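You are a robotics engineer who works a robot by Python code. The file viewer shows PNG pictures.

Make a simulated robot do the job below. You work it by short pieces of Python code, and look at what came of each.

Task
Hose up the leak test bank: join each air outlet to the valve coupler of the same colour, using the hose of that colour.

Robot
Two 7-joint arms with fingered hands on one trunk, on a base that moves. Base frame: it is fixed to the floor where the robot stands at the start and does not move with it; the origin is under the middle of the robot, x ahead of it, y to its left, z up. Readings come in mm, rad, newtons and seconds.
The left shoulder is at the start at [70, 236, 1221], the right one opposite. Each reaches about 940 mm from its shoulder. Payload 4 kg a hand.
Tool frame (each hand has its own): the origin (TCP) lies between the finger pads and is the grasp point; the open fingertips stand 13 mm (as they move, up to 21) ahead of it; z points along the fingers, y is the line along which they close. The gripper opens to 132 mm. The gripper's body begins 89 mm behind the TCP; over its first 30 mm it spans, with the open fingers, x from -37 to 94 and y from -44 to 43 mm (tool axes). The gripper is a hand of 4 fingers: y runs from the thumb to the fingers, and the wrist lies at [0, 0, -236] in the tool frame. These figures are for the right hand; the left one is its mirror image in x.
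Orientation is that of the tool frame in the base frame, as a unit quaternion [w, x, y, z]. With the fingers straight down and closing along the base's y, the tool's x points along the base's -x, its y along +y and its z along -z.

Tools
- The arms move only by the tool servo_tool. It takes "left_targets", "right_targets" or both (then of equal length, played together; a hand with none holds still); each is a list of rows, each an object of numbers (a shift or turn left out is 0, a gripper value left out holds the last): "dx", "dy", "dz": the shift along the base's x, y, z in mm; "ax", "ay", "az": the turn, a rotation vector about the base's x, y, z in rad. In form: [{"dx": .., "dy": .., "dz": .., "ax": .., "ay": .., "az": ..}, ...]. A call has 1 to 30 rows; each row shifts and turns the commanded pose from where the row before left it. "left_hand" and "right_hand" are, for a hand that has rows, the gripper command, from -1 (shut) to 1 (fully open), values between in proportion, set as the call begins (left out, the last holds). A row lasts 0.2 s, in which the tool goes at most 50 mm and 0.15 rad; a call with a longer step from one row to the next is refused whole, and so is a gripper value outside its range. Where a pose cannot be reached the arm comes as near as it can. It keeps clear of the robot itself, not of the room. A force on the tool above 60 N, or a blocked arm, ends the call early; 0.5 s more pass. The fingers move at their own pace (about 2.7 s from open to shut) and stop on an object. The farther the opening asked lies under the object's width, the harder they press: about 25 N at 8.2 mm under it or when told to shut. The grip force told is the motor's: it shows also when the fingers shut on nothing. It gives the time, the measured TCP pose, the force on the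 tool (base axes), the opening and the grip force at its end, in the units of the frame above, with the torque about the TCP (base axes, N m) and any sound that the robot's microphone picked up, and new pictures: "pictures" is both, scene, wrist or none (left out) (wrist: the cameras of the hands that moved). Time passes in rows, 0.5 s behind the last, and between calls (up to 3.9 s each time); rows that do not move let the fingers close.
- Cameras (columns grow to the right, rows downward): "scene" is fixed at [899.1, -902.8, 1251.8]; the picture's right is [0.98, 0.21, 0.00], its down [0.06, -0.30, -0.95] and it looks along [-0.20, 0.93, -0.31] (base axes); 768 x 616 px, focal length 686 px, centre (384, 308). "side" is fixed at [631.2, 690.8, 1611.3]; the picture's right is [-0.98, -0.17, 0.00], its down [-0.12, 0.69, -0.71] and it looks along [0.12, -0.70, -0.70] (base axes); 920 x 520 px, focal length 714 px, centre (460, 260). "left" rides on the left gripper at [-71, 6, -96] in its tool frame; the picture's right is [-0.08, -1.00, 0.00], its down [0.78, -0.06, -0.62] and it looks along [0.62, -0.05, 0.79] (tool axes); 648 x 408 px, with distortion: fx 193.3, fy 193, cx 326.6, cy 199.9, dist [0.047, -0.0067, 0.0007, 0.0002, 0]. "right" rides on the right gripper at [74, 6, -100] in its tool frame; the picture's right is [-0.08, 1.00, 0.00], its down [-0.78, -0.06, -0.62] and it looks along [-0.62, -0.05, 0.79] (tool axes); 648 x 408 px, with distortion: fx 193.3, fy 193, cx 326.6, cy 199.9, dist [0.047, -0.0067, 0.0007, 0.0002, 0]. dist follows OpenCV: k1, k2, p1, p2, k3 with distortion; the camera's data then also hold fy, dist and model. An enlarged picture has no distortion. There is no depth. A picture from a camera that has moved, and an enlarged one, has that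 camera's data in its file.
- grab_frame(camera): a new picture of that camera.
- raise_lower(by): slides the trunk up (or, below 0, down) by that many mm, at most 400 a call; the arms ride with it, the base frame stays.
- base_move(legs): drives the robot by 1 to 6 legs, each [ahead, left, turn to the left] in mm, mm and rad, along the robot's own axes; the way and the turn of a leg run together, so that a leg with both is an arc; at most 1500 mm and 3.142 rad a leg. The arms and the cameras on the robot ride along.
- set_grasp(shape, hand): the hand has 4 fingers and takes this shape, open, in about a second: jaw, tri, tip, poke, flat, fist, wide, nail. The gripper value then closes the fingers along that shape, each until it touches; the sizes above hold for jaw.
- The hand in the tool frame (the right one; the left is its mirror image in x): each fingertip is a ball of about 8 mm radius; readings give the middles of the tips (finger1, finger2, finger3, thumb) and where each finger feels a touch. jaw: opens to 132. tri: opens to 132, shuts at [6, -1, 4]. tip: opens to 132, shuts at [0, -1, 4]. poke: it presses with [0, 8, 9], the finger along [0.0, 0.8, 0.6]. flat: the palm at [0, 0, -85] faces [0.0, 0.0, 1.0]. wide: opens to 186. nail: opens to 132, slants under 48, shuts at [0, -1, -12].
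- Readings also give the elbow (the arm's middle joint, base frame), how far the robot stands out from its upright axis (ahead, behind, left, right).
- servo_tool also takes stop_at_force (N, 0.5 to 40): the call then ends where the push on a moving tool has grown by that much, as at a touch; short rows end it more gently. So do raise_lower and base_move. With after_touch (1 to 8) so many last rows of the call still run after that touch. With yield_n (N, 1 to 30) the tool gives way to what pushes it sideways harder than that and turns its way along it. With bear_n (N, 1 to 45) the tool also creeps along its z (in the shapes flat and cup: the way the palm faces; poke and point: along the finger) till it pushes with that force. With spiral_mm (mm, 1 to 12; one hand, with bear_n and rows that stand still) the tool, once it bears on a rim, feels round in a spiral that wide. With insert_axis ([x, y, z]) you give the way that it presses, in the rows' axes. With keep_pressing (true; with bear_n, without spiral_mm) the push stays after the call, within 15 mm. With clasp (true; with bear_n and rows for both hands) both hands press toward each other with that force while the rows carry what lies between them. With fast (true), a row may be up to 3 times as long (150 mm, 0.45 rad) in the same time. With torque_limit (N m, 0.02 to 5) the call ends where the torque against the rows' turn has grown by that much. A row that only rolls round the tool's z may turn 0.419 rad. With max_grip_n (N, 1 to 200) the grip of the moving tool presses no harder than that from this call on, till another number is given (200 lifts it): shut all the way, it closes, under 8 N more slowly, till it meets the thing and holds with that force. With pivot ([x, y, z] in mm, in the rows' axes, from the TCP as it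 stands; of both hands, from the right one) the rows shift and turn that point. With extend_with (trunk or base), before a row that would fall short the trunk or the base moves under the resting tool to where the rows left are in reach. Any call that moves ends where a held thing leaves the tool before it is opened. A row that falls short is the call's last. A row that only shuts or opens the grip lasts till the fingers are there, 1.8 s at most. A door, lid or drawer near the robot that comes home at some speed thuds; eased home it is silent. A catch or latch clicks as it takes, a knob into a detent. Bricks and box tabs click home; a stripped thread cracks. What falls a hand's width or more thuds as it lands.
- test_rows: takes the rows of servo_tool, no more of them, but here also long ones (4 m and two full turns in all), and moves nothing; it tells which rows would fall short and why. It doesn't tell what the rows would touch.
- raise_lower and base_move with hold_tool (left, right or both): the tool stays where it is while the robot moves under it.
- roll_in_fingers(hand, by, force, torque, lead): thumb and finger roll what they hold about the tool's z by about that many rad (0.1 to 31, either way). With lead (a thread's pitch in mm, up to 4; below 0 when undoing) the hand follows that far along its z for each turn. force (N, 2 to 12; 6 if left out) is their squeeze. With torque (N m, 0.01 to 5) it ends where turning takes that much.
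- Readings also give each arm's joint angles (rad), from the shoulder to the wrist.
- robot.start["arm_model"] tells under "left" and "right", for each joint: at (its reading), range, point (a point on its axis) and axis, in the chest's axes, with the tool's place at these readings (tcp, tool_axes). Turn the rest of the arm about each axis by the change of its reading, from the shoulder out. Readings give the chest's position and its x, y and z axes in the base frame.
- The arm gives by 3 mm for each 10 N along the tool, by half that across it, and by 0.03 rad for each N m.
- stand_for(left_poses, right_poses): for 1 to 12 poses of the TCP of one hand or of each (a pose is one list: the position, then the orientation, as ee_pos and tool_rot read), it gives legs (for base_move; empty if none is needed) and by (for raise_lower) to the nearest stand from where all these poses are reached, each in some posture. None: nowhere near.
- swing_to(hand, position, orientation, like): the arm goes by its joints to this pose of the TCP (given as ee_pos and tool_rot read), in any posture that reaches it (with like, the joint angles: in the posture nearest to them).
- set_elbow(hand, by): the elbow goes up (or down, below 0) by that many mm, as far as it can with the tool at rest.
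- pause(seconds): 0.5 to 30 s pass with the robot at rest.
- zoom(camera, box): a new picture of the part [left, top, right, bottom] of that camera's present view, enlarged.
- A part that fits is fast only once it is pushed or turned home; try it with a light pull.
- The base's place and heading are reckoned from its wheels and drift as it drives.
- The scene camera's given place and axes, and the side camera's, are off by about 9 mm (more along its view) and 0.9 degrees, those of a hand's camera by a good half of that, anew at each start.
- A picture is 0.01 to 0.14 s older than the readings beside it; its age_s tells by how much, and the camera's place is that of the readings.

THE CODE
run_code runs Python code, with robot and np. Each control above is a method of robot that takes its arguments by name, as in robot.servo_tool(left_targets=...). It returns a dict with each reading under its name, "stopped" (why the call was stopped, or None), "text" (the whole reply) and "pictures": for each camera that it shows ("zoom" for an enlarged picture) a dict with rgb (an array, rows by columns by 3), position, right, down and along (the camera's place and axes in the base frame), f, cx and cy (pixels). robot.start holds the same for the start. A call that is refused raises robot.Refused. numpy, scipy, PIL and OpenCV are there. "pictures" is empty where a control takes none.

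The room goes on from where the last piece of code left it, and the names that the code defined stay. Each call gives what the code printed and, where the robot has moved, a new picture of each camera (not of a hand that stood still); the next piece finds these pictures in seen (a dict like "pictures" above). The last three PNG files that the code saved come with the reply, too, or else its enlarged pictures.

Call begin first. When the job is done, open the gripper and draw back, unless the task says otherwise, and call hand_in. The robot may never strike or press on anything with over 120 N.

Request:
begin()

```text
The code runs in /workdir/runs/start0.
time_s: 0.0
left_ee_pos: [412.6, 255.6, 1207.9]
left_tool_rot: [0.0, -0.001, 1.0, 0.0]
left_contact_force: [-0.2, -0.2, -0.1]
left_wrist_torque: [0.02, 0.01, 0.02]
left_opening: 132.1
left_finger_force: 0.1
left_shape: jaw
left_fingertips: [[-23.5, 74.0, 5.1], [-1.0, 74.0, 6.0], [22.7, 74.7, 5.3], [0.2, -75.4, 3.6]]
left_joint angles: [-0.166, 2.557, 0.663, 2.019, -1.257, 0.977, -2.084]
left_elbow: [144.7, 407.9, 1515.8]
right_ee_pos: [402.1, -85.9, 1248.6]
right_tool_rot: [0.0, 0.0, 1.0, 0.0]
right_contact_force: [-0.1, -0.3, 0.4]
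right_wrist_torque: [-0.02, 0.0, 0.0]
right_opening: 132.1
right_finger_force: 0.1
right_shape: jaw
right_fingertips: [[22.5, 74.0, 5.2], [-0.2, 74.1, 5.3], [-22.5, 73.9, 5.4], [-0.4, -75.1, 4.4]]
right_joint angles: [2.684, 0.365, -1.902, 1.826, -1.461, 1.018, 1.335]
right_elbow: [227.6, -330.7, 1515.6]
trunk travel left (down, up): [-700.0, 240.0]
robot x, y, heading: [2.7, 0.3, -0.004]
stands out: [513.0, 288.0, 493.0, 400.0]
chest position: [3.0, 1.1, 1220.4]
chest axes: [[1.0, 0.0, -0.0025], [0.0, 1.0, -0.0006], [0.0025, 0.0006, 1.0]]
at 0 s; pictures: scene, right, left, side
```

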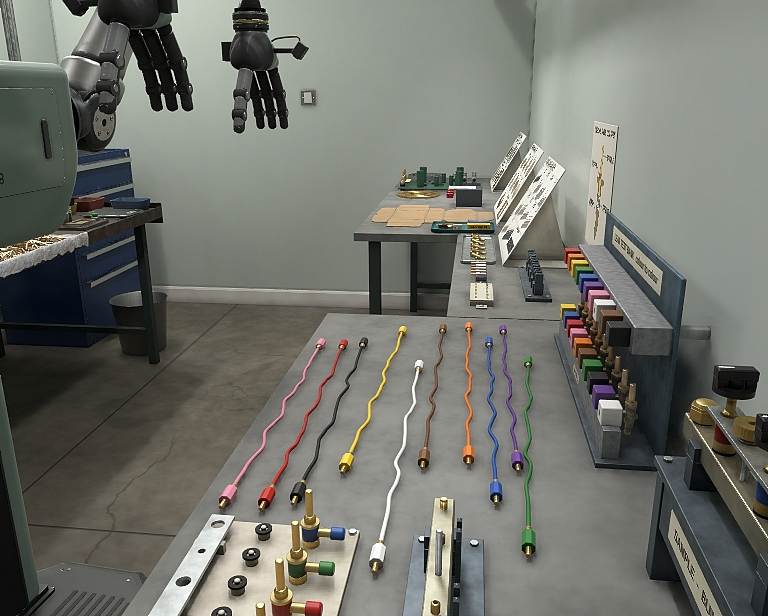

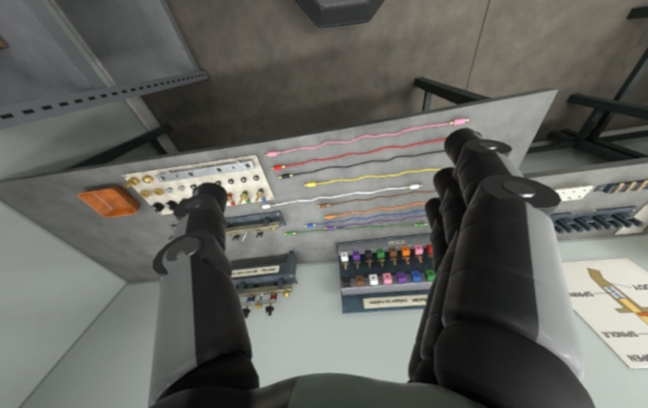

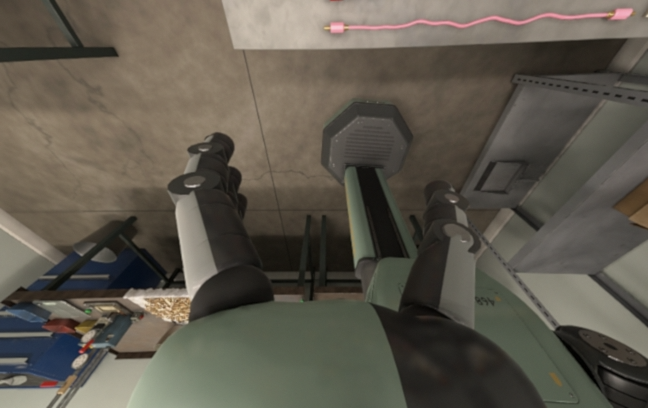

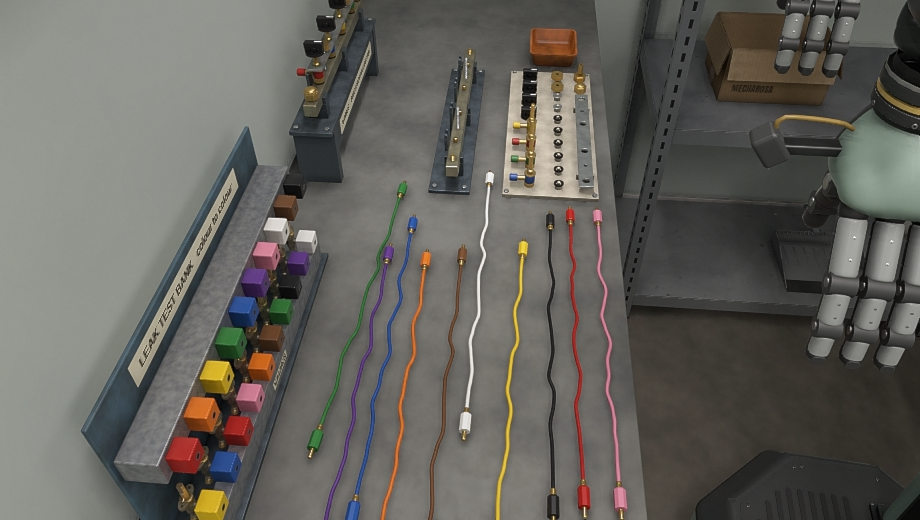

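```python
from PIL import Image
import cv2, json
print({k:v for k,v in robot.start.items() if k not in ('pictures','text')})
for k,p in robot.start['pictures'].items():
    print(k,{a:(b if a!='rgb' else b.shape) for a,b in p.items()})
z=robot.zoom(camera='scene',box=[540,200,700,480]); Image.fromarray(z['pictures']['zoom']['rgb']).save('a.png')
print({a:(b if a!='rgb' else b.shape) for a,b in z['pictures']['zoom'].items()})
z=robot.zoom(camera='side',box=[70,120,350,520]); Image.fromarray(z['pictures']['zoom']['rgb']).save('b.png')
z=robot.zoom(camera='scene',box=[200,420,560,600]); Image.fromarray(z['pictures']['zoom']['rgb']).save('c.png')
```

```text
{'stopped': None, 'time_s': 0.0, 'left_ee_pos': [412.6, 255.6, 1207.9], 'left_tool_rot': [0.0, -0.001, 1.0, 0.0], 'left_contact_force': [-0.2, -0.2, -0.1], 'left_wrist_torque': [0.02, 0.01, 0.02], 'left_opening': 132.1, 'left_finger_force': 0.1, 'left_shape': 'jaw', 'left_fingertips': [[-23.5, 74.0, 5.1], [-1.0, 74.0, 6.0], [22.7, 74.7, 5.3], [0.2, -75.4, 3.6]], 'left_joint angles': [-0.166, 2.557, 0.663, 2.019, -1.257, 0.977, -2.084], 'left_elbow': [144.7, 407.9, 1515.8], 'right_ee_pos': [402.1, -85.9, 1248.6], 'right_tool_rot': [0.0, 0.0, 1.0, 0.0], 'right_contact_force': [-0.1, -0.3, 0.4], 'right_wrist_torque': [-0.02, 0.0, 0.0], 'right_opening': 132.1, 'right_finger_force': 0.1, 'right_shape': 'jaw', 'right_fingertips': [[22.5, 74.0, 5.2], [-0.2, 74.1, 5.3], [-22.5, 73.9, 5.4], [-0.4, -75.1, 4.4]], 'right_joint angles': [2.684, 0.365, -1.902, 1.826, -1.461, 1.018, 1.335], 'right_elbow': [227.6, -330.7, 1515.6], 'trunk travel left (down, up)': [-700.0, 240.0], 'robot x, y, heading': [2.7, 0.3, -0.004], 'stands out': [513.0, 288.0, 493.0, 400.0], 'chest position': [3.0, 1.1, 1220.4], 'chest axes': [[1.0, 0.0, -0.0025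], [0.0, 1.0, -0.0006], [0.0025, 0.0006, 1.0]], 'arm_model': {'left': {'at': [-0.16546, 2.55708, 0.6627, 2.01935, -1.25594, 0.97791, -2.08392], 'range': [[-1.15192, 2.96706], [-0.40143, 2.56563], [-2.56563, 2.56563], [0.03491, 2.51327], [-1.46608, 1.46608], [-2.00713, 2.00713], [-3.00197, 3.00197]], 'point': [[67.0, 161.5, 0.5], [67.0, 234.8, 0.6], [81.1, 292.3, 86.4], [140.1, 410.2, 293.0], [349.1, 222.2, 271.3], [406.0, 254.3, 227.7], [406.2, 254.3, 172.7]], 'axis': [[0.0, -1.0, -0.0006], [0.9868, 0.0001, -0.1622], [-0.1353, -0.5514, -0.8232], [0.5366, 0.6577, -0.5287], [-0.4831, -0.2742, -0.8315], [-0.4917, 0.8708, -0.0015], [-0.0041, -0.0006, 1.0]], 'slides': [False, False, False, False, False, False, False], 'tcp': [406.9, 254.4, -8.6], 'tool_axes': [[-1.0, -0.0009, -0.0041], [-0.0009, 1.0, 0.0006], [0.0041, 0.0006, -1.0]]}, 'right': {'at': [2.68501, 0.36512, -1.90293, 1.82561, -1.46032, 1.01753, 1.3357], 'range': [[-1.15192, 2.96706], [-0.40143, 2.56563], [-2.56563, 2.56563], [0.03491, 2.51327], [-1.46608, 1.46608], [-2.00713, 2.00713], [-3.00197, 3.00197]], 'point': [[67.0, -163.0, 0.3], [67.0, -236.2, 0.3], [109.7, -273.5, 87.8], [223.1, -332.7, 296.9], [329.7, -71.9, 308.0], [394.8, -87.5, 267.0], [395.0, -87.5, 212.0]], 'axis': [[0.0, -1.0, -0.0006], [0.8987, 0.0003, -0.4386], [0.4097, -0.3575, 0.8392], [-0.7985, 0.3043, 0.5194], [0.5076, -0.1234, 0.8527], [0.2336, 0.9723, 0.0016], [0.0038, 0.0008, -1.0]], 'slides': [False, False, False, False, False, False, False], 'tcp': [395.7, -87.3, 30.6], 'tool_axes': [[-1.0, 0.0006, -0.0038], [0.0006, 1.0, 0.0008], [0.0038, 0.0008, -1.0]]}}}
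scene {'position': array([ 899.1, -902.8, 1251.8]), 'right': array([0.9783, 0.207 , 0.    ]), 'down': array([ 0.0637, -0.3013, -0.9514]), 'along': array([-0.1969,  0.9308, -0.3079]), 'f': 686.5, 'cx': 384.0, 'cy': 308.0, 'age_s': 0.024, 'rgb': (616, 768, 3)}
right {'position': array([ 328. ,  -81. , 1348.9]), 'right': array([ 0.0785,  0.9969, -0.0011]), 'down': array([ 0.7853, -0.0612,  0.6161]), 'along': array([ 0.6141, -0.0492, -0.7877]), 'f': 193.3, 'cx': 326.6, 'cy': 199.9, 'fy': 193.0, 'dist': array([ 0.047 , -0.0067,  0.0007,  0.0002,  0.    ]), 'model': 'radial', 'age_s': 0.039, 'rgb': (408, 648, 3)}
left {'position': array([ 484.5,  262.1, 1305.7]), 'right': array([ 7.880e-02, -9.969e-01, -7.000e-04]), 'down': array([-0.7839, -0.0624,  0.6178]), 'along': array([-0.6159, -0.0482, -0.7863]), 'f': 193.3, 'cx': 326.6, 'cy': 199.9, 'fy': 193.0, 'dist': array([ 0.047 , -0.0067,  0.0007,  0.0002,  0.    ]), 'model': 'radial', 'age_s': 0.027, 'rgb': (408, 648, 3)}
side {'position': array([ 631.2,  690.8, 1611.3]), 'right': array([-0.9846, -0.1749,  0.    ]), 'down': array([-0.1232,  0.6938, -0.7096]), 'along': array([ 0.1241, -0.6986, -0.7046]), 'f': 714.3, 'cx': 460.0, 'cy': 260.0, 'age_s': 0.027, 'rgb': (520, 920, 3)}
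{'position': array([ 899.1, -902.8, 1251.8]), 'right': array([0.9783, 0.207 , 0.    ]), 'down': array([ 0.0637, -0.3013, -0.9514]), 'along': array([-0.1969,  0.9308, -0.3079]), 'f': 1510.3, 'cx': -76.8, 'cy': 237.6, 'age_s': 0.024, 'rgb': (616, 768, 3)}
at 0 s; pictures: a.png, b.png, c.png
```

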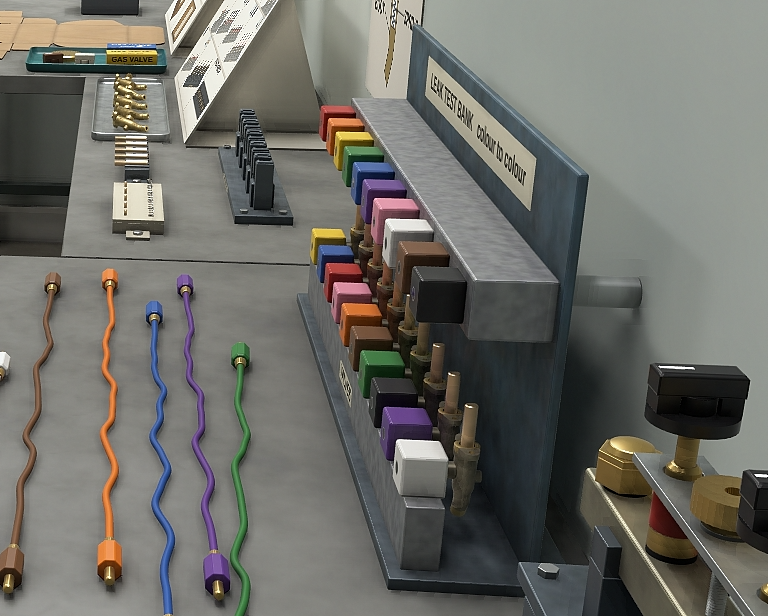

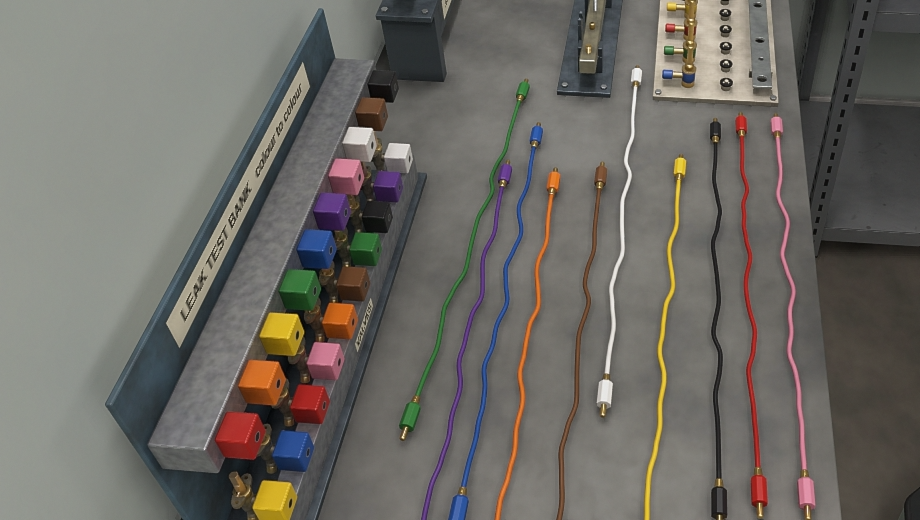

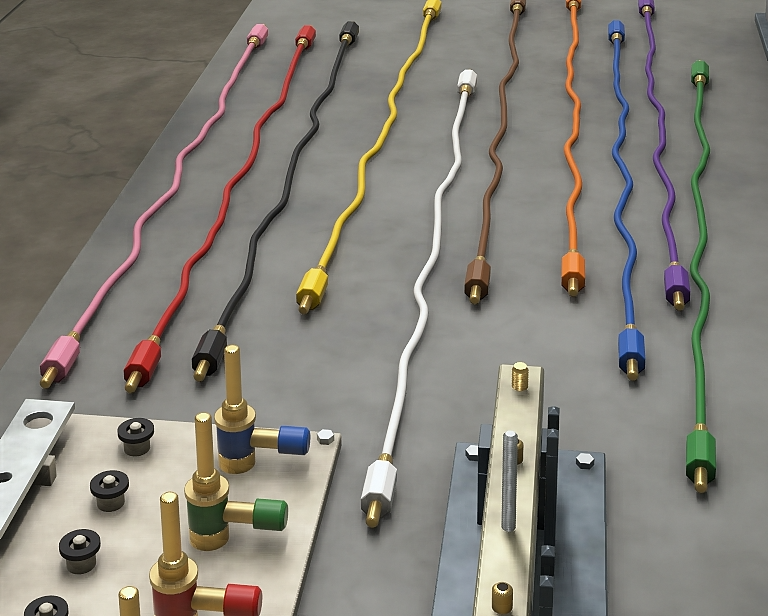

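```python
def zoom(cam,box,name=None):
    z=robot.zoom(camera=cam,box=box)['pictures']['zoom']
    if name: Image.fromarray(z['rgb']).save(name)
    return z
Z1=zoom('side',[150,340,330,520],'a.png')
Z2=zoom('side',[200,160,380,340],'b.png')
Z3=zoom('side',[530,440,660,520],'c.png')
for Z in (Z1,Z2,Z3): print(Z['f'],Z['cx'],Z['cy'])
```

```text
2063.7 1095.6 -231.1
2063.7 951.1 288.9
4643.2 -417.5 -1170.0
at 0 s; pictures: a.png, b.png, c.png
```

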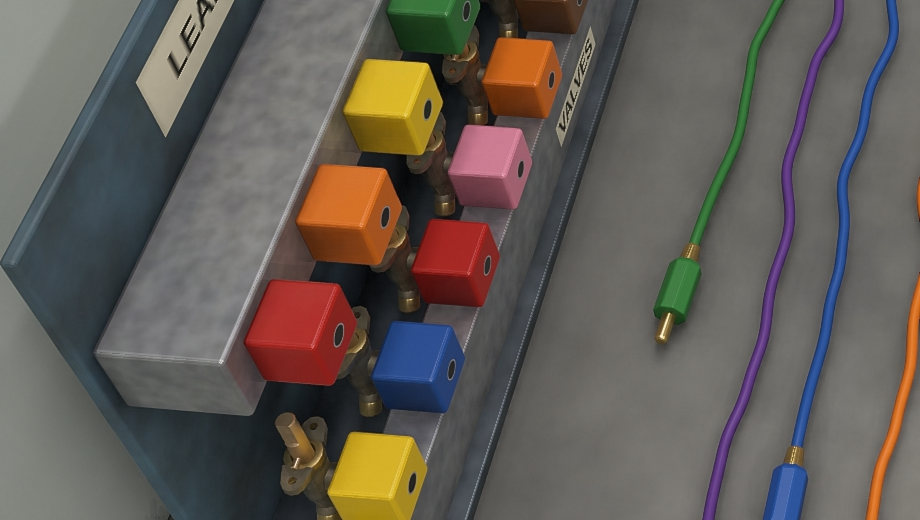

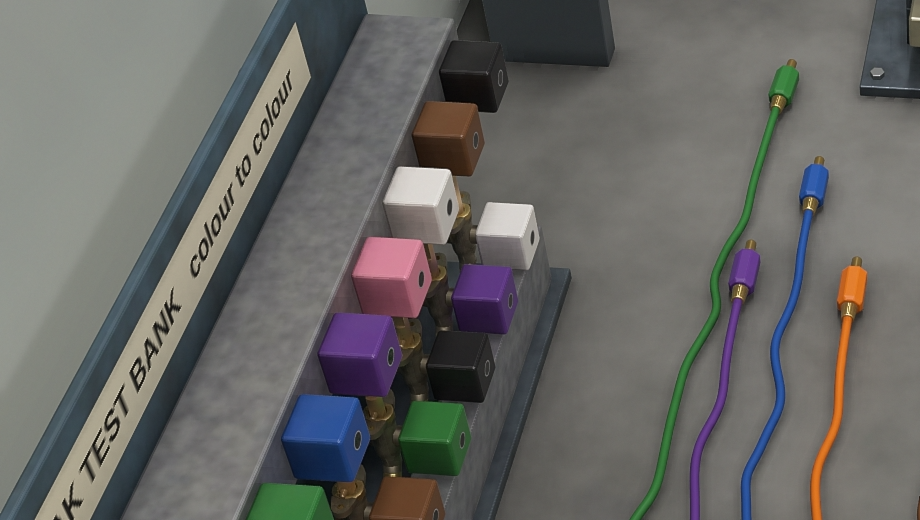

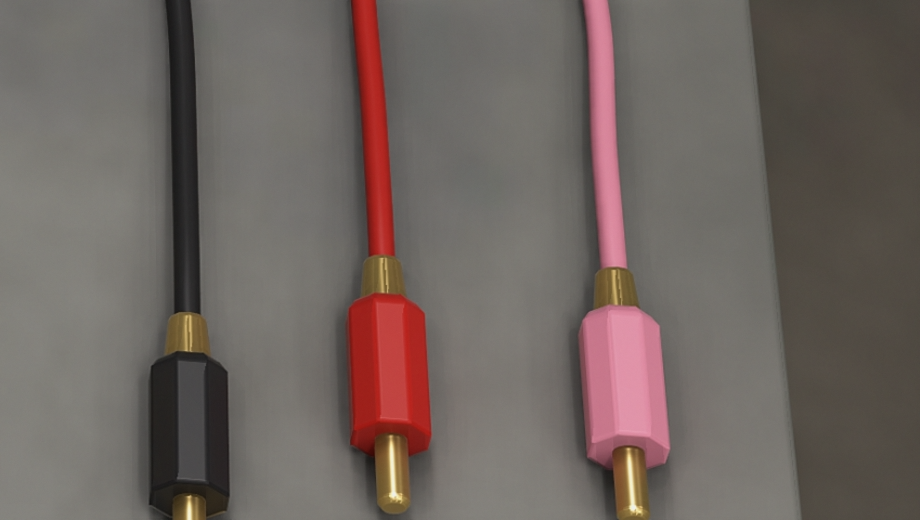

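```python
from scipy.spatial.transform import Rotation as Rot
np.set_printoptions(precision=2,suppress=True,linewidth=160)
def ray(p,u,v):
    if 'dist' in p and p['dist'] is not None and np.any(p['dist']):
        K=np.array([[p['f'],0,p['cx']],[0,p.get('fy',p['f']),p['cy']],[0,0,1]])
        x,y=cv2.undistortPointsIter(np.array([[[u,v]]],float),K,np.array(p['dist']),None,None,(3,100,1e-9))[0,0]
    else:
        x=(u-p['cx'])/p['f']; y=(v-p['cy'])/p.get('fy',p['f'])
    d=x*np.array(p['right'])+y*np.array(p['down'])+np.array(p['along'])
    return np.array(p['position'],float),d/np.linalg.norm(d)
def proj(p,X):
    X=np.atleast_2d(np.array(X,float))-p['position']
    c=np.stack([X@p['right'],X@p['down'],X@p['along']],1)
    x=c[:,0]/c[:,2];y=c[:,1]/c[:,2]
    if 'dist' in p and p['dist'] is not None and np.any(p['dist']):
        k1,k2,p1,p2,k3=p['dist'];r2=x*x+y*y
        s=1+k1*r2+k2*r2*r2+k3*r2**3
        x,y=x*s+2*p1*x*y+p2*(r2+2*x*x), y*s+p1*(r2+2*y*y)+2*p2*x*y
    return np.squeeze(np.stack([x*p['f']+p['cx'],y*p.get('fy',p['f'])+p['cy']],1))
def tri(*rays):
    A=np.zeros((3,3));b=np.zeros(3)
    for o,d in rays:
        M=np.eye(3)-np.outer(d,d);A+=M;b+=M@o
    X=np.linalg.solve(A,b)
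    return X,[round(float(np.linalg.norm(np.cross(X-o,d))),1) for o,d in rays]
def onz(p,u,v,z):
    o,d=ray(p,u,v); return o+d*(z-o[2])/d[2]
SC=robot.start['pictures']['scene'];SD=robot.start['pictures']['side']
pts={'pinkR':((229,494),(597,216)),'pinkL':((320,344),(620,497)),'redR':((267,495),(570,215)),'redL':((343,344),(584,496)),
'blackR':((298,491),(550,220)),'blackL':((363,342),(553,505)),'yellowR':((346,461),(523,248)),'whiteR':((378,554),(489,178)),'whiteL':((419,364),(465,422)),
'brownR':((424,456),(462,254)),'orangeR':((469,453),(426,258)),'blueR':((496,491),(412,224)),'blueL':((489,342),(353,510)),'purpleR':((517,459),(388,254)),'greenR':((529,540),(402,188)),'greenL':((528,361),(316,440)),
'top_black':((617,334),(294,183)),'top_red':((573,255),(185,455)),'low_white':((609,412),(306,241)),'low_yellow':((568,311),(211,505))}
for k,(a,b) in pts.items(): print(k,*tri(ray(SC,*a),ray(SD,*b)))
```

```text
pinkR [ 568.6  -257.4   798.31] [8.2, 8.2]
pinkL [521.62 251.98 792.23] [10.2, 10.2]
redR [ 614.15 -251.97  799.07] [7.7, 7.7]
redL [564.77 258.17 792.78] [10.1, 10.1]
blackR [ 646.67 -235.2   797.78] [7.3, 7.3]
blackL [600.07 275.59 792.48] [9.1, 9.1]
yellowR [ 684.61 -158.74  798.03] [7.5, 7.5]
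whiteR [ 765.41 -330.9   799.38] [6.3, 6.3]
whiteL [723.3  180.78 795.59] [8.1, 8.1]
brownR [ 780.62 -128.37  798.49] [7.1, 7.1]
orangeR [ 836.63 -109.81  798.5 ] [7.2, 7.2]
blueR [ 876.71 -188.51  796.79] [6.1, 6.1]
blueL [835.06 321.47 791.48] [7.2, 7.2]
purpleR [ 899.02 -110.2   797.06] [6.1, 6.1]
greenR [ 915.42 -277.68  799.18] [6.3, 6.3]
greenL [908.5  237.62 792.43] [6.7, 6.7]
top_black [1012.99  -69.04  960.95] [2.3, 2.3]
top_red [979.61 367.19 955.11] [4.8, 4.8]
low_white [1012.49  -63.27  851.67] [4.5, 4.5]
low_yellow [979.22 368.14 847.14] [4.9, 4.9]
at 0 s; pictures: none, as the robot has not moved
```

```python
import time
r=robot.set_grasp(shape='tip',hand='left'); print(r['text'])
r=robot.set_grasp(shape='tri',hand='right'); print(r['right_fingertips'])
r=robot.servo_tool(left_targets=[{}]*10,right_targets=[{}]*10,left_hand=-0.65,right_hand=-0.65)
print(r['text'])
z=zoom('scene',[60,0,330,160],'a.png')
z=zoom('side',[700,0,920,400],'b.png')
```

```text
time_s: 0.9
left_ee_pos: [412.6, 255.7, 1208.2]
left_tool_rot: [-0.001, 0.0, 1.0, 0.0]
left_contact_force: [0.7, -0.1, 0.3]
left_wrist_torque: [-0.02, 0.01, -0.01]
left_opening: 132.2
left_finger_force: 0.1
left_shape: tip
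left_fingertips: [[-22.6, 100.5, -10.6], [-1.0, 74.0, 6.0], [23.5, 100.1, -10.7], [-0.2, -76.2, 2.6]]
left_joint angles: [-0.166, 2.559, 0.661, 2.018, -1.257, 0.979, -2.086]
left_elbow: [144.7, 407.9, 1515.8]
right_ee_pos: [402.1, -86.1, 1248.3]
right_tool_rot: [0.0, 0.0, 1.0, 0.0]
right_contact_force: [0.1, 0.3, 0.3]
right_wrist_torque: [0.01, 0.01, 0.02]
right_opening: 132.1
right_finger_force: 0.1
right_shape: jaw
right_fingertips: [[22.5, 74.0, 5.2], [-0.2, 74.1, 5.3], [-22.5, 73.9, 5.4], [-0.4, -75.1, 4.4]]
right_joint angles: [2.684, 0.365, -1.902, 1.826, -1.461, 1.018, 1.335]
right_elbow: [227.6, -330.7, 1515.6]
trunk travel left (down, up): [-700.0, 240.0]
robot x, y, heading: [2.7, 0.3, -0.004]
stands out: [513.0, 288.0, 493.0, 400.0]
chest position: [3.0, 1.1, 1220.4]
chest axes: [[1.0, 0.0, -0.0025], [0.0, 1.0, -0.0006], [0.0025, 0.0006, 1.0]]
[[22.5, 74.0, 5.2], [-0.2, 74.1, 5.3], [-24.0, 99.8, -11.3], [-0.5, -75.9, 3.7]]
time_s: 7.1
left_ee_pos: [412.0, 254.1, 1210.1]
left_tool_rot: [-0.001, 0.0, 1.0, 0.0]
left_contact_force: [-0.2, -0.1, -0.6]
left_mean force: [0.01, -0.07, -0.06]
left_wrist_torque: [-0.02, 0.0, -0.03]
left_opening: 23.7
left_finger_force: 0.1
left_shape: tip
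left_fingertips: [[-22.4, 101.1, -10.1], [0.1, 19.1, 4.8], [22.9, 100.7, -10.1], [0.1, -22.2, 4.4]]
left_joint angles: [-0.162, 2.557, 0.665, 2.023, -1.257, 0.981, -2.08]
left_elbow: [141.2, 411.4, 1514.0]
right_ee_pos: [399.7, -87.0, 1249.0]
right_tool_rot: [0.0, 0.0, 1.0, 0.0]
right_contact_force: [-0.2, -0.4, -0.3]
right_mean force: [-0.03, -0.05, 0.11]
right_wrist_torque: [-0.03, 0.01, 0.0]
right_opening: 24.3
right_finger_force: 0.0
right_shape: tri
right_fingertips: [[23.0, 19.2, 5.3], [-0.9, 18.4, 4.9], [-22.9, 102.7, -11.9], [0.2, -21.0, 2.7]]
right_joint angles: [2.686, 0.368, -1.901, 1.829, -1.463, 1.019, 1.335]
right_elbow: [227.9, -332.0, 1519.4]
left joints allow a turn about the tool's z of: [0.873, -5.061]
right joints allow a turn about the tool's z of: [1.571, -4.538]
trunk travel left (down, up): [-700.0, 240.0]
robot x, y, heading: [2.7, 0.3, -0.004]
stands out: [512.0, 288.0, 493.0, 401.0]
chest position: [2.8, 0.9, 1220.4]
chest axes: [[1.0, 0.0, -0.0023], [0.0, 1.0, -0.0004], [0.0023, 0.0004, 1.0]]
at 7 s; pictures: scene, right, left, side, a.png, b.png
```

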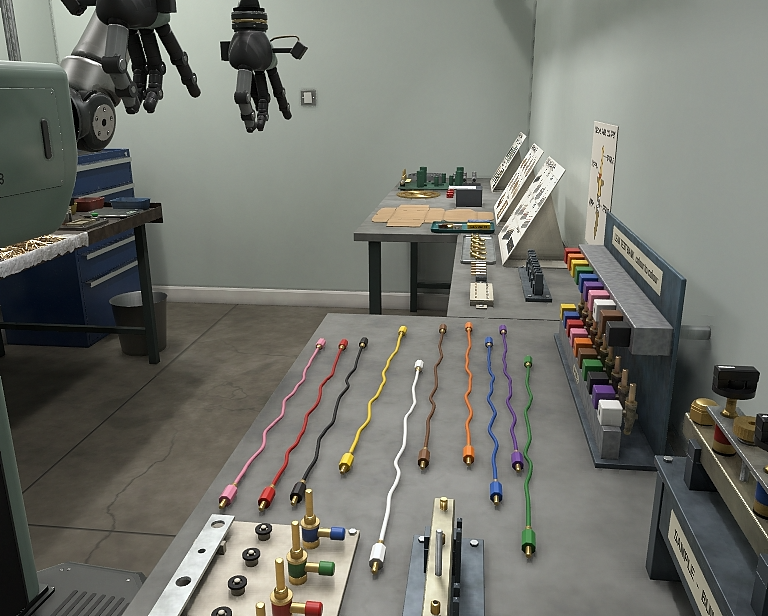

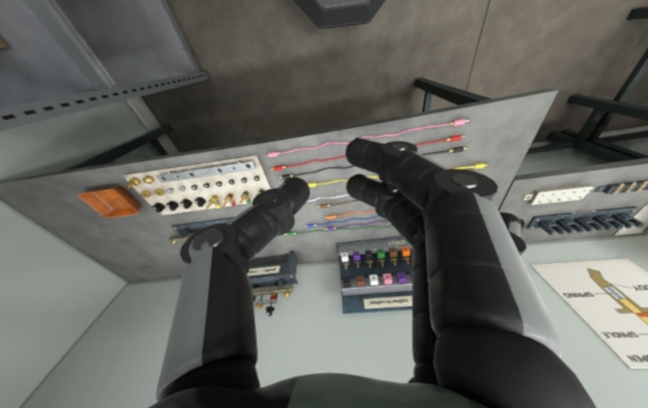

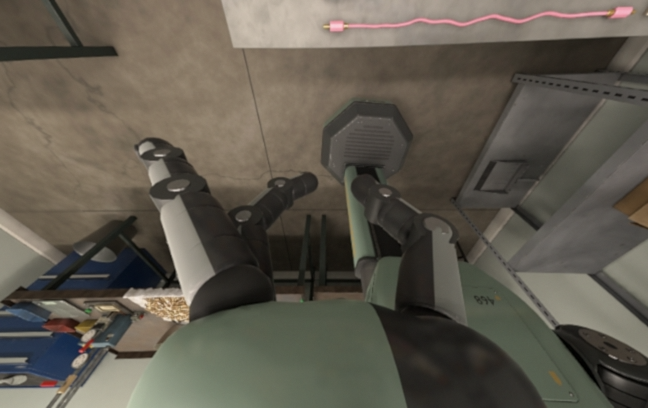

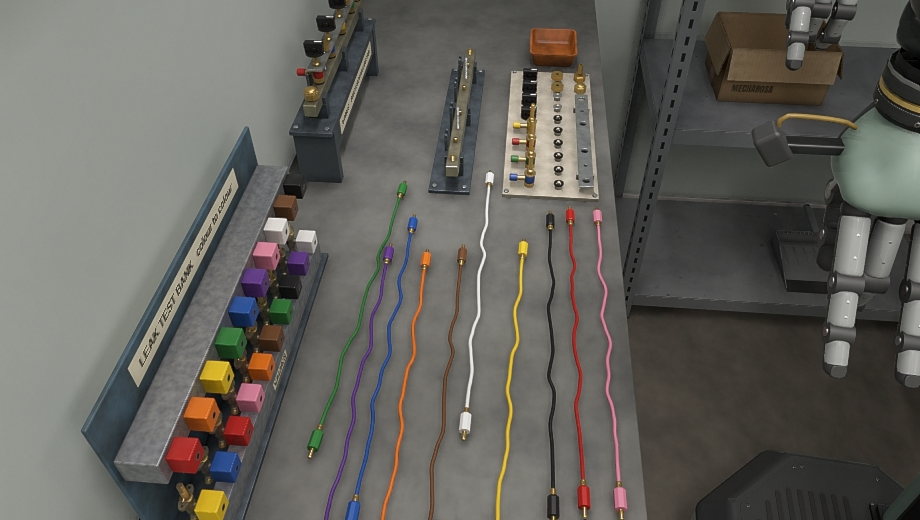

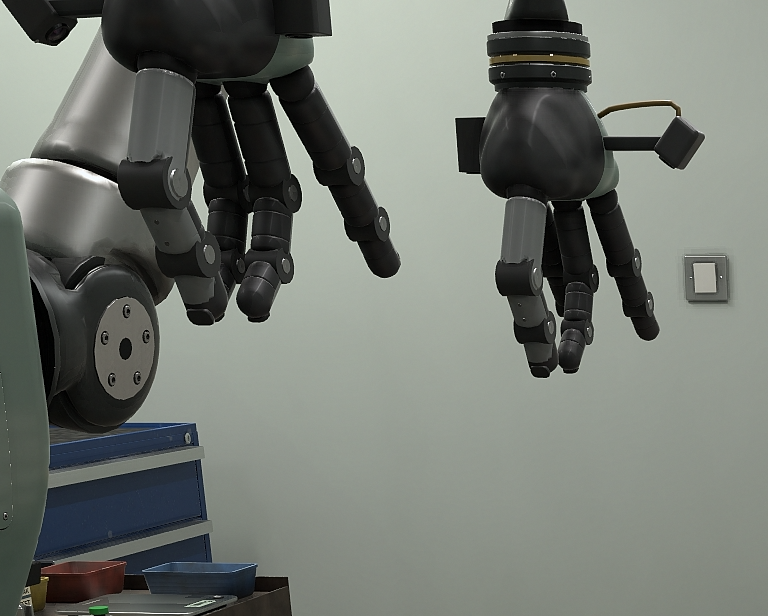

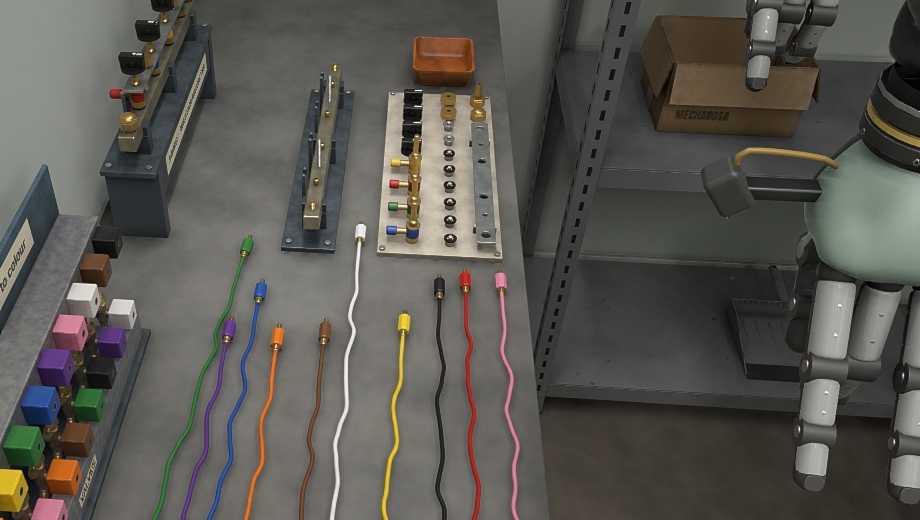

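```python
from scipy.optimize import least_squares
AM=robot.start['arm_model']
def fk(side,q,full=False):
    m=AM[side];R=np.eye(3);t=np.zeros(3);P=[]
    for i in range(7):
        p=np.array(m['point'][i]);a=np.array(m['axis'][i]);a=a/np.linalg.norm(a)
        P.append(R@p+t)
        Ri=Rot.from_rotvec(a*(q[i]-m['at'][i])).as_matrix()
        t=R@(p-Ri@p)+t;R=R@Ri
    pos=R@np.array(m['tcp'])+t;Rt=R@np.array(m['tool_axes']).T
    return (pos,Rt,np.array(P)) if full else (pos,Rt)
def ik(side,pos,Rt,q0,chest,margin=0.05,w=0.3):
    rg=np.array(AM[side]['range']);lo=rg[:,0]+margin;hi=rg[:,1]-margin
    q0=np.clip(q0,lo+1e-4,hi-1e-4)
    def f(q):
        p,R=fk(side,q)
        return np.r_[p+chest-pos,200*Rot.from_matrix(R@Rt.T).as_rotvec(),w*(q-q0)]
    s=least_squares(f,q0,bounds=(lo,hi),max_nfev=60)
    return s.x,np.linalg.norm(s.fun[:6])
def toolR(side,yaw,tilt=45,roll=0):
    # plug axis along yaw (deg); fingers tilted toward it; camera on top; roll>0 lifts idle fingers
    t=np.radians(tilt)
    z=np.array([np.sin(t),0,-np.cos(t)])
    y=np.array([0,1.,0]) if side=='left' else np.array([0,-1.,0])
    R=np.stack([np.cross(y,z),y,z],1)
    rr=np.radians(roll)*(1 if side=='left' else -1)
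    return Rot.from_euler('z',np.radians(yaw)).as_matrix()@Rot.from_euler('x',rr).as_matrix()@R
def quat(R):
    q=Rot.from_matrix(R).as_quat();return [float(q[3]),float(q[0]),float(q[1]),float(q[2])]
def q2R(q): return Rot.from_quat([q[1],q[2],q[3],q[0]]).as_matrix()
Lp=[(521,252),(640,350),(723,181),(795,400),(860,400),(908,238)]
tl=[(np.array([x,y,795.]),toolR('left',95,45,8)) for x,y in Lp]+[(np.array([x,y,850.]),toolR('left',4.4,45,0)) for x,y in [(980,-64),(965,150),(947,368)]]
rng=np.random.default_rng(0)
rg=np.array(AM['left']['range'])
t0=time.time()
for ch in [(200,0,1220),(200,-100,1220),(250,-100,1300),(250,0,1300),(250,0,1150)]:
    ch=np.array(ch,float);print(ch)
    for pos,R in tl:
        q,e=ik('left',pos,R,np.array(AM['left']['at']),ch)
        print('  ',pos,round(e,1),q,fk('left',q,True)[2][3]+ch)
print(time.time()-t0)
```

```text
[ 200.    0. 1220.]
   [521. 252. 795.] 120.7 [-1.1   2.52  0.63  2.36 -1.14 -0.03  0.  ] [ 538.94  423.28 1330.82]
   [640. 350. 795.] 95.4 [-1.1   2.52  0.53  2.05 -1.15 -0.08 -0.32] [ 538.34  425.44 1328.57]
   [723. 181. 795.] 178.3 [-1.1   2.52  0.73  2.03 -1.01 -0.02 -0.32] [ 539.33  421.22 1333.35]
   [795. 400. 795.] 123.0 [-1.1   2.52  0.48  1.73 -0.99 -0.08 -0.66] [ 538.01  426.44 1327.63]
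   [860. 400. 795.] 148.2 [-1.1   2.52  0.48  1.63 -0.9  -0.07 -0.75] [ 538.    426.45 1327.62]
   [908. 238. 795.] 215.1 [-1.1   2.52  0.65  1.73 -0.83 -0.07 -0.66] [ 539.04  422.85 1331.32]
   [980. -64. 850.] 247.1 [-1.1   2.52  0.75  1.9  -0.22 -0.3  -2.14] [ 539.36  420.96 1333.69]
   [965. 150. 850.] 122.3 [-1.1   2.52  0.57  1.78 -0.23 -0.33 -2.15] [ 538.64  424.45 1329.56]
   [947. 368. 850.] 38.5 [-1.1   2.52  0.28  1.59 -0.1  -0.26 -2.16] [ 535.97  431.3  1323.9 ]
[ 200. -100. 1220.]
   [521. 252. 795.] 81.2 [-1.1   2.52  0.46  2.3  -1.17 -0.12 -0.09] [ 537.84  326.91 1327.21]
   [640. 350. 795.] 65.1 [-1.1   2.52  0.36  1.94 -1.11 -0.12 -0.44] [ 536.89  329.3  1325.28]
   [723. 181. 795.] 138.3 [-1.1   2.52  0.63  1.96 -1.07 -0.05 -0.41] [ 538.96  323.2  1330.92]
   [795. 400. 795.] 102.9 [-1.1   2.52  0.33  1.61 -0.91 -0.07 -0.76] [ 536.55  330.05 1324.74]
   [860. 400. 795.] 130.5 [-1.1   2.52  0.34  1.52 -0.83 -0.05 -0.84] [ 536.64  329.85 1324.88]
   [908. 238. 795.] 184.2 [-1.1   2.52  0.55  1.64 -0.84 -0.08 -0.75] [ 538.5   324.92 1329.09]
   [980. -64. 850.] 188.1 [-1.1   2.52  0.67  1.84 -0.23 -0.31 -2.15] [ 539.14  322.37 1331.9 ]
   [965. 150. 850.] 81.1 [-1.1   2.52  0.46  1.69 -0.2  -0.31 -2.16] [ 537.83  326.93 1327.19]
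   [947. 368. 850.] 32.2 [-1.1   2.52  0.08  1.45  0.05 -0.15 -2.14] [ 533.34  336.14 1321.34]
[ 250. -100. 1300.]
   [521. 252. 795.] 120.3 [-1.1   2.52  0.19  2.33 -0.82 -0.27 -0.19] [ 584.85  333.48 1402.61]
   [640. 350. 795.] 99.4 [-1.1   2.52  0.14  2.03 -0.8  -0.21 -0.44] [ 584.16  334.74 1401.97]
   [723. 181. 795.] 162.7 [-1.1   2.52  0.44  2.05 -0.83 -0.12 -0.37] [ 587.62  327.5  1406.7 ]
   [795. 400. 795.] 127.5 [-1.1   2.52  0.15  1.73 -0.69 -0.11 -0.68] [ 584.37  334.36 1402.16]
   [860. 400. 795.] 151.3 [-1.1   2.52  0.18  1.64 -0.65 -0.08 -0.75] [ 584.74  333.7  1402.5 ]
   [908. 238. 795.] 200.2 [-1.1   2.52  0.4   1.74 -0.69 -0.09 -0.67] [ 587.33  328.24 1406.1 ]
   [980. -64. 850.] 212.4 [-1.1   2.52  0.57  1.93 -0.17 -0.34 -2.13] [ 588.6   324.59 1409.42]
   [965. 150. 850.] 111.4 [-1.1   2.52  0.33  1.8  -0.11 -0.35 -2.15] [ 586.59  329.97 1404.8 ]
   [947. 368. 850.] 69.6 [-1.1   2.5  -0.    1.6   0.1  -0.25 -2.16] [ 578.82  343.15 1398.91]
[ 250.    0. 1300.]
   [521. 252. 795.] 156.6 [-1.1   2.52  0.35  2.39 -0.83 -0.19 -0.08] [ 586.84  429.41 1405.2 ]
   [640. 350. 795.] 126.4 [-1.1   2.52  0.3   2.13 -0.85 -0.18 -0.32] [ 586.27  430.67 1404.31]
   [723. 181. 795.] 201.5 [-1.1   2.52  0.55  2.11 -0.8  -0.09 -0.29] [ 588.46  425.06 1408.94]
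   [795. 400. 795.] 145.4 [-1.1   2.52  0.3   1.83 -0.77 -0.12 -0.59] [ 586.28  430.64 1404.33]
   [860. 400. 795.] 167.2 [-1.1   2.52  0.32  1.74 -0.71 -0.1  -0.67] [ 586.48  430.22 1404.62]
   [908. 238. 795.] 230.5 [-1.1   2.52  0.51  1.82 -0.69 -0.09 -0.59] [ 588.2   425.88 1408.15]
   [980. -64. 850.] 269.7 [-1.1   2.52  0.65  1.98 -0.18 -0.32 -2.12] [ 589.03  422.87 1411.3 ]
   [965. 150. 850.] 150.0 [-1.1   2.52  0.45  1.88 -0.15 -0.36 -2.14] [ 587.75  427.16 1406.99]
   [947. 368. 850.] 74.6 [-1.1   2.52  0.15  1.71 -0.   -0.33 -2.15] [ 584.29  434.51 1402.09]
[ 250.    0. 1150.]
   [521. 252. 795.] 96.3 [-1.1   2.52  0.83  2.46 -1.34  0.18  0.17] [ 589.48  419.49 1265.8 ]
   [640. 350. 795.] 60.7 [-1.1   2.52  0.69  2.17 -1.42  0.01 -0.17] [ 589.19  422.08 1262.24]
   [723. 181. 795.] 146.5 [-1.1   2.52  0.92  2.11 -1.27  0.09 -0.19] [ 589.44  418.02 1268.23]
   [795. 400. 795.] 79.9 [-1.1   2.52  0.64  1.77 -1.3  -0.05 -0.59] [ 589.01  422.99 1261.16]
   [860. 400. 795.] 103.0 [-1.1   2.52  0.64  1.66 -1.21 -0.06 -0.71] [ 589.    422.99 1261.16]
   [908. 238. 795.] 173.6 [-1.1   2.52  0.81  1.76 -1.1  -0.04 -0.6 ] [ 589.47  419.76 1265.4 ]
   [980. -64. 850.] 194.2 [-1.1   2.52  0.85  1.95 -0.32 -0.36 -2.09] [ 589.48  419.11 1266.39]
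   [965. 150. 850.] 63.1 [-1.1   2.52  0.72  1.86 -0.45 -0.44 -2.07] [ 589.3   421.42 1263.08]
   [947. 368. 850.] 0.0 [-1.    2.38  0.41  1.76 -0.32 -0.37 -2.22] [ 550.95  465.63 1267.25]
2.829084634780884
at 7 s; pictures: none, as the robot has not moved
```

```python
def ikc(side,pos,Rt,chest,q0):
    # IK preferring mid-range joints
    rg=np.array(AM[side]['range']);mid=rg.mean(1);half=(rg[:,1]-rg[:,0])/2
    def f(q):
        p,R=fk(side,q)
        return np.r_[p+chest-pos,200*Rot.from_matrix(R@Rt.T).as_rotvec(),3*((q-mid)/half)**3]
    s=least_squares(f,np.clip(q0,rg[:,0]+.03,rg[:,1]-.03),bounds=(rg[:,0]+.02,rg[:,1]-.02),max_nfev=80)
    return s.x,np.linalg.norm(s.fun[:6]),np.min(np.minimum(s.x-rg[:,0],rg[:,1]-s.x))
def ikm(side,pos,Rt,chest,n=6):
    rg=np.array(AM[side]['range']);out=[]
    for i in range(n):
        q0=rg[:,0]+(rg[:,1]-rg[:,0])*rng.uniform(.2,.8,7)
        out.append(ikc(side,pos,Rt,chest,q0))
    out.sort(key=lambda o:(o[1]>1,-o[2] if o[1]<=1 else o[1]))
    return out
t0=time.time()
for ch in [(250,0,1220),(250,-100,1220)]:
    ch=np.array(ch,float);print(ch)
    for pos,R in tl:
        q,e,mg=ikm('left',pos,R,ch,4)[0]
        print('  ',pos,round(e,1),round(mg,2),q,fk('left',q,True)[2][3]+ch)
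print(time.time()-t0)
```

```text
[ 250.    0. 1220.]
   [521. 252. 795.] 0.1 0.07 [ 1.7  -0.1  -2.49  2.11 -1.28  0.21  0.49] [ 660.82  180.87 1241.74]
   [640. 350. 795.] 0.1 0.02 [ 1.72  0.22 -2.55  1.84 -1.41  0.06 -0.03] [ 659.96  292.53 1245.41]
   [723. 181. 795.] 2.6 0.02 [ 1.65 -0.25 -2.55  1.28 -1.45  0.44 -0.21] [ 649.72  130.56 1220.94]
   [795. 400. 795.] 20.3 0.02 [ 1.66 -0.38  2.55  1.31 -0.03  0.79  0.22] [ 646.83  121.77 1223.25]
   [860. 400. 795.] 0.2 0.02 [ 1.25 -0.38  1.56  0.8   1.14  0.64  1.16] [ 634.77  134.63 1117.79]
   [908. 238. 795.] 0.1 0.02 [ 1.28 -0.38  2.46  0.34 -0.45  1.43  0.01] [ 626.25  123.91 1103.77]
   [980. -64. 850.] 0.0 0.27 [ 0.73 -0.13 -0.92  1.15  0.46 -1.23  2.11] [559.38 166.32 979.44]
   [965. 150. 850.] 0.0 0.66 [ 1.41  0.55 -1.77  1.56 -0.8  -0.79 -2.29] [ 624.74  389.61 1166.68]
   [947. 368. 850.] 0.0 0.54 [ 0.32  0.14  0.29  1.65 -0.53 -1.17  1.92] [453.   292.95 904.8 ]
[ 250. -100. 1220.]
   [521. 252. 795.] 0.1 0.02 [ 1.66  0.24 -2.55  2.2  -1.41 -0.05  0.35] [ 659.76  198.53 1225.36]
   [640. 350. 795.] 3.5 0.02 [ 1.71  0.53 -2.55  1.83 -1.45 -0.16 -0.25] [ 626.44  294.31 1239.92]
   [723. 181. 795.] 0.1 0.02 [ 1.68 -0.01 -2.55  1.45 -1.42  0.26 -0.23] [ 664.82  113.35 1231.91]
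   [795. 400. 795.] 0.1 0.04 [ 1.57  0.41 -2.45  1.08 -1.43 -0.07 -0.82] [ 643.05  255.96 1196.32]
   [860. 400. 795.] 0.1 0.19 [ 0.84  0.4  -0.94  0.76  1.08 -1.81  2.39] [ 576.23  246.51 1015.86]
   [908. 238. 795.] 0.1 0.27 [ 1.   -0.   -0.93  0.36  0.83 -1.74  2.71] [ 619.98  109.72 1049.84]
   [980. -64. 850.] 0.0 0.42 [ 0.59  0.02 -0.73  1.39  0.48 -1.23  1.9 ] [530.06 121.28 944.88]
   [965. 150. 850.] 0.0 0.53 [ 0.33  0.13 -0.1   1.66 -0.06 -1.2   1.83] [458.72 177.66 904.88]
   [947. 368. 850.] 0.0 0.58 [ 0.42  0.18  0.56  1.48 -0.71 -1.13  1.81] [481.24 211.95 922.82]
7.278837442398071
at 7 s; pictures: none, as the robot has not moved
```

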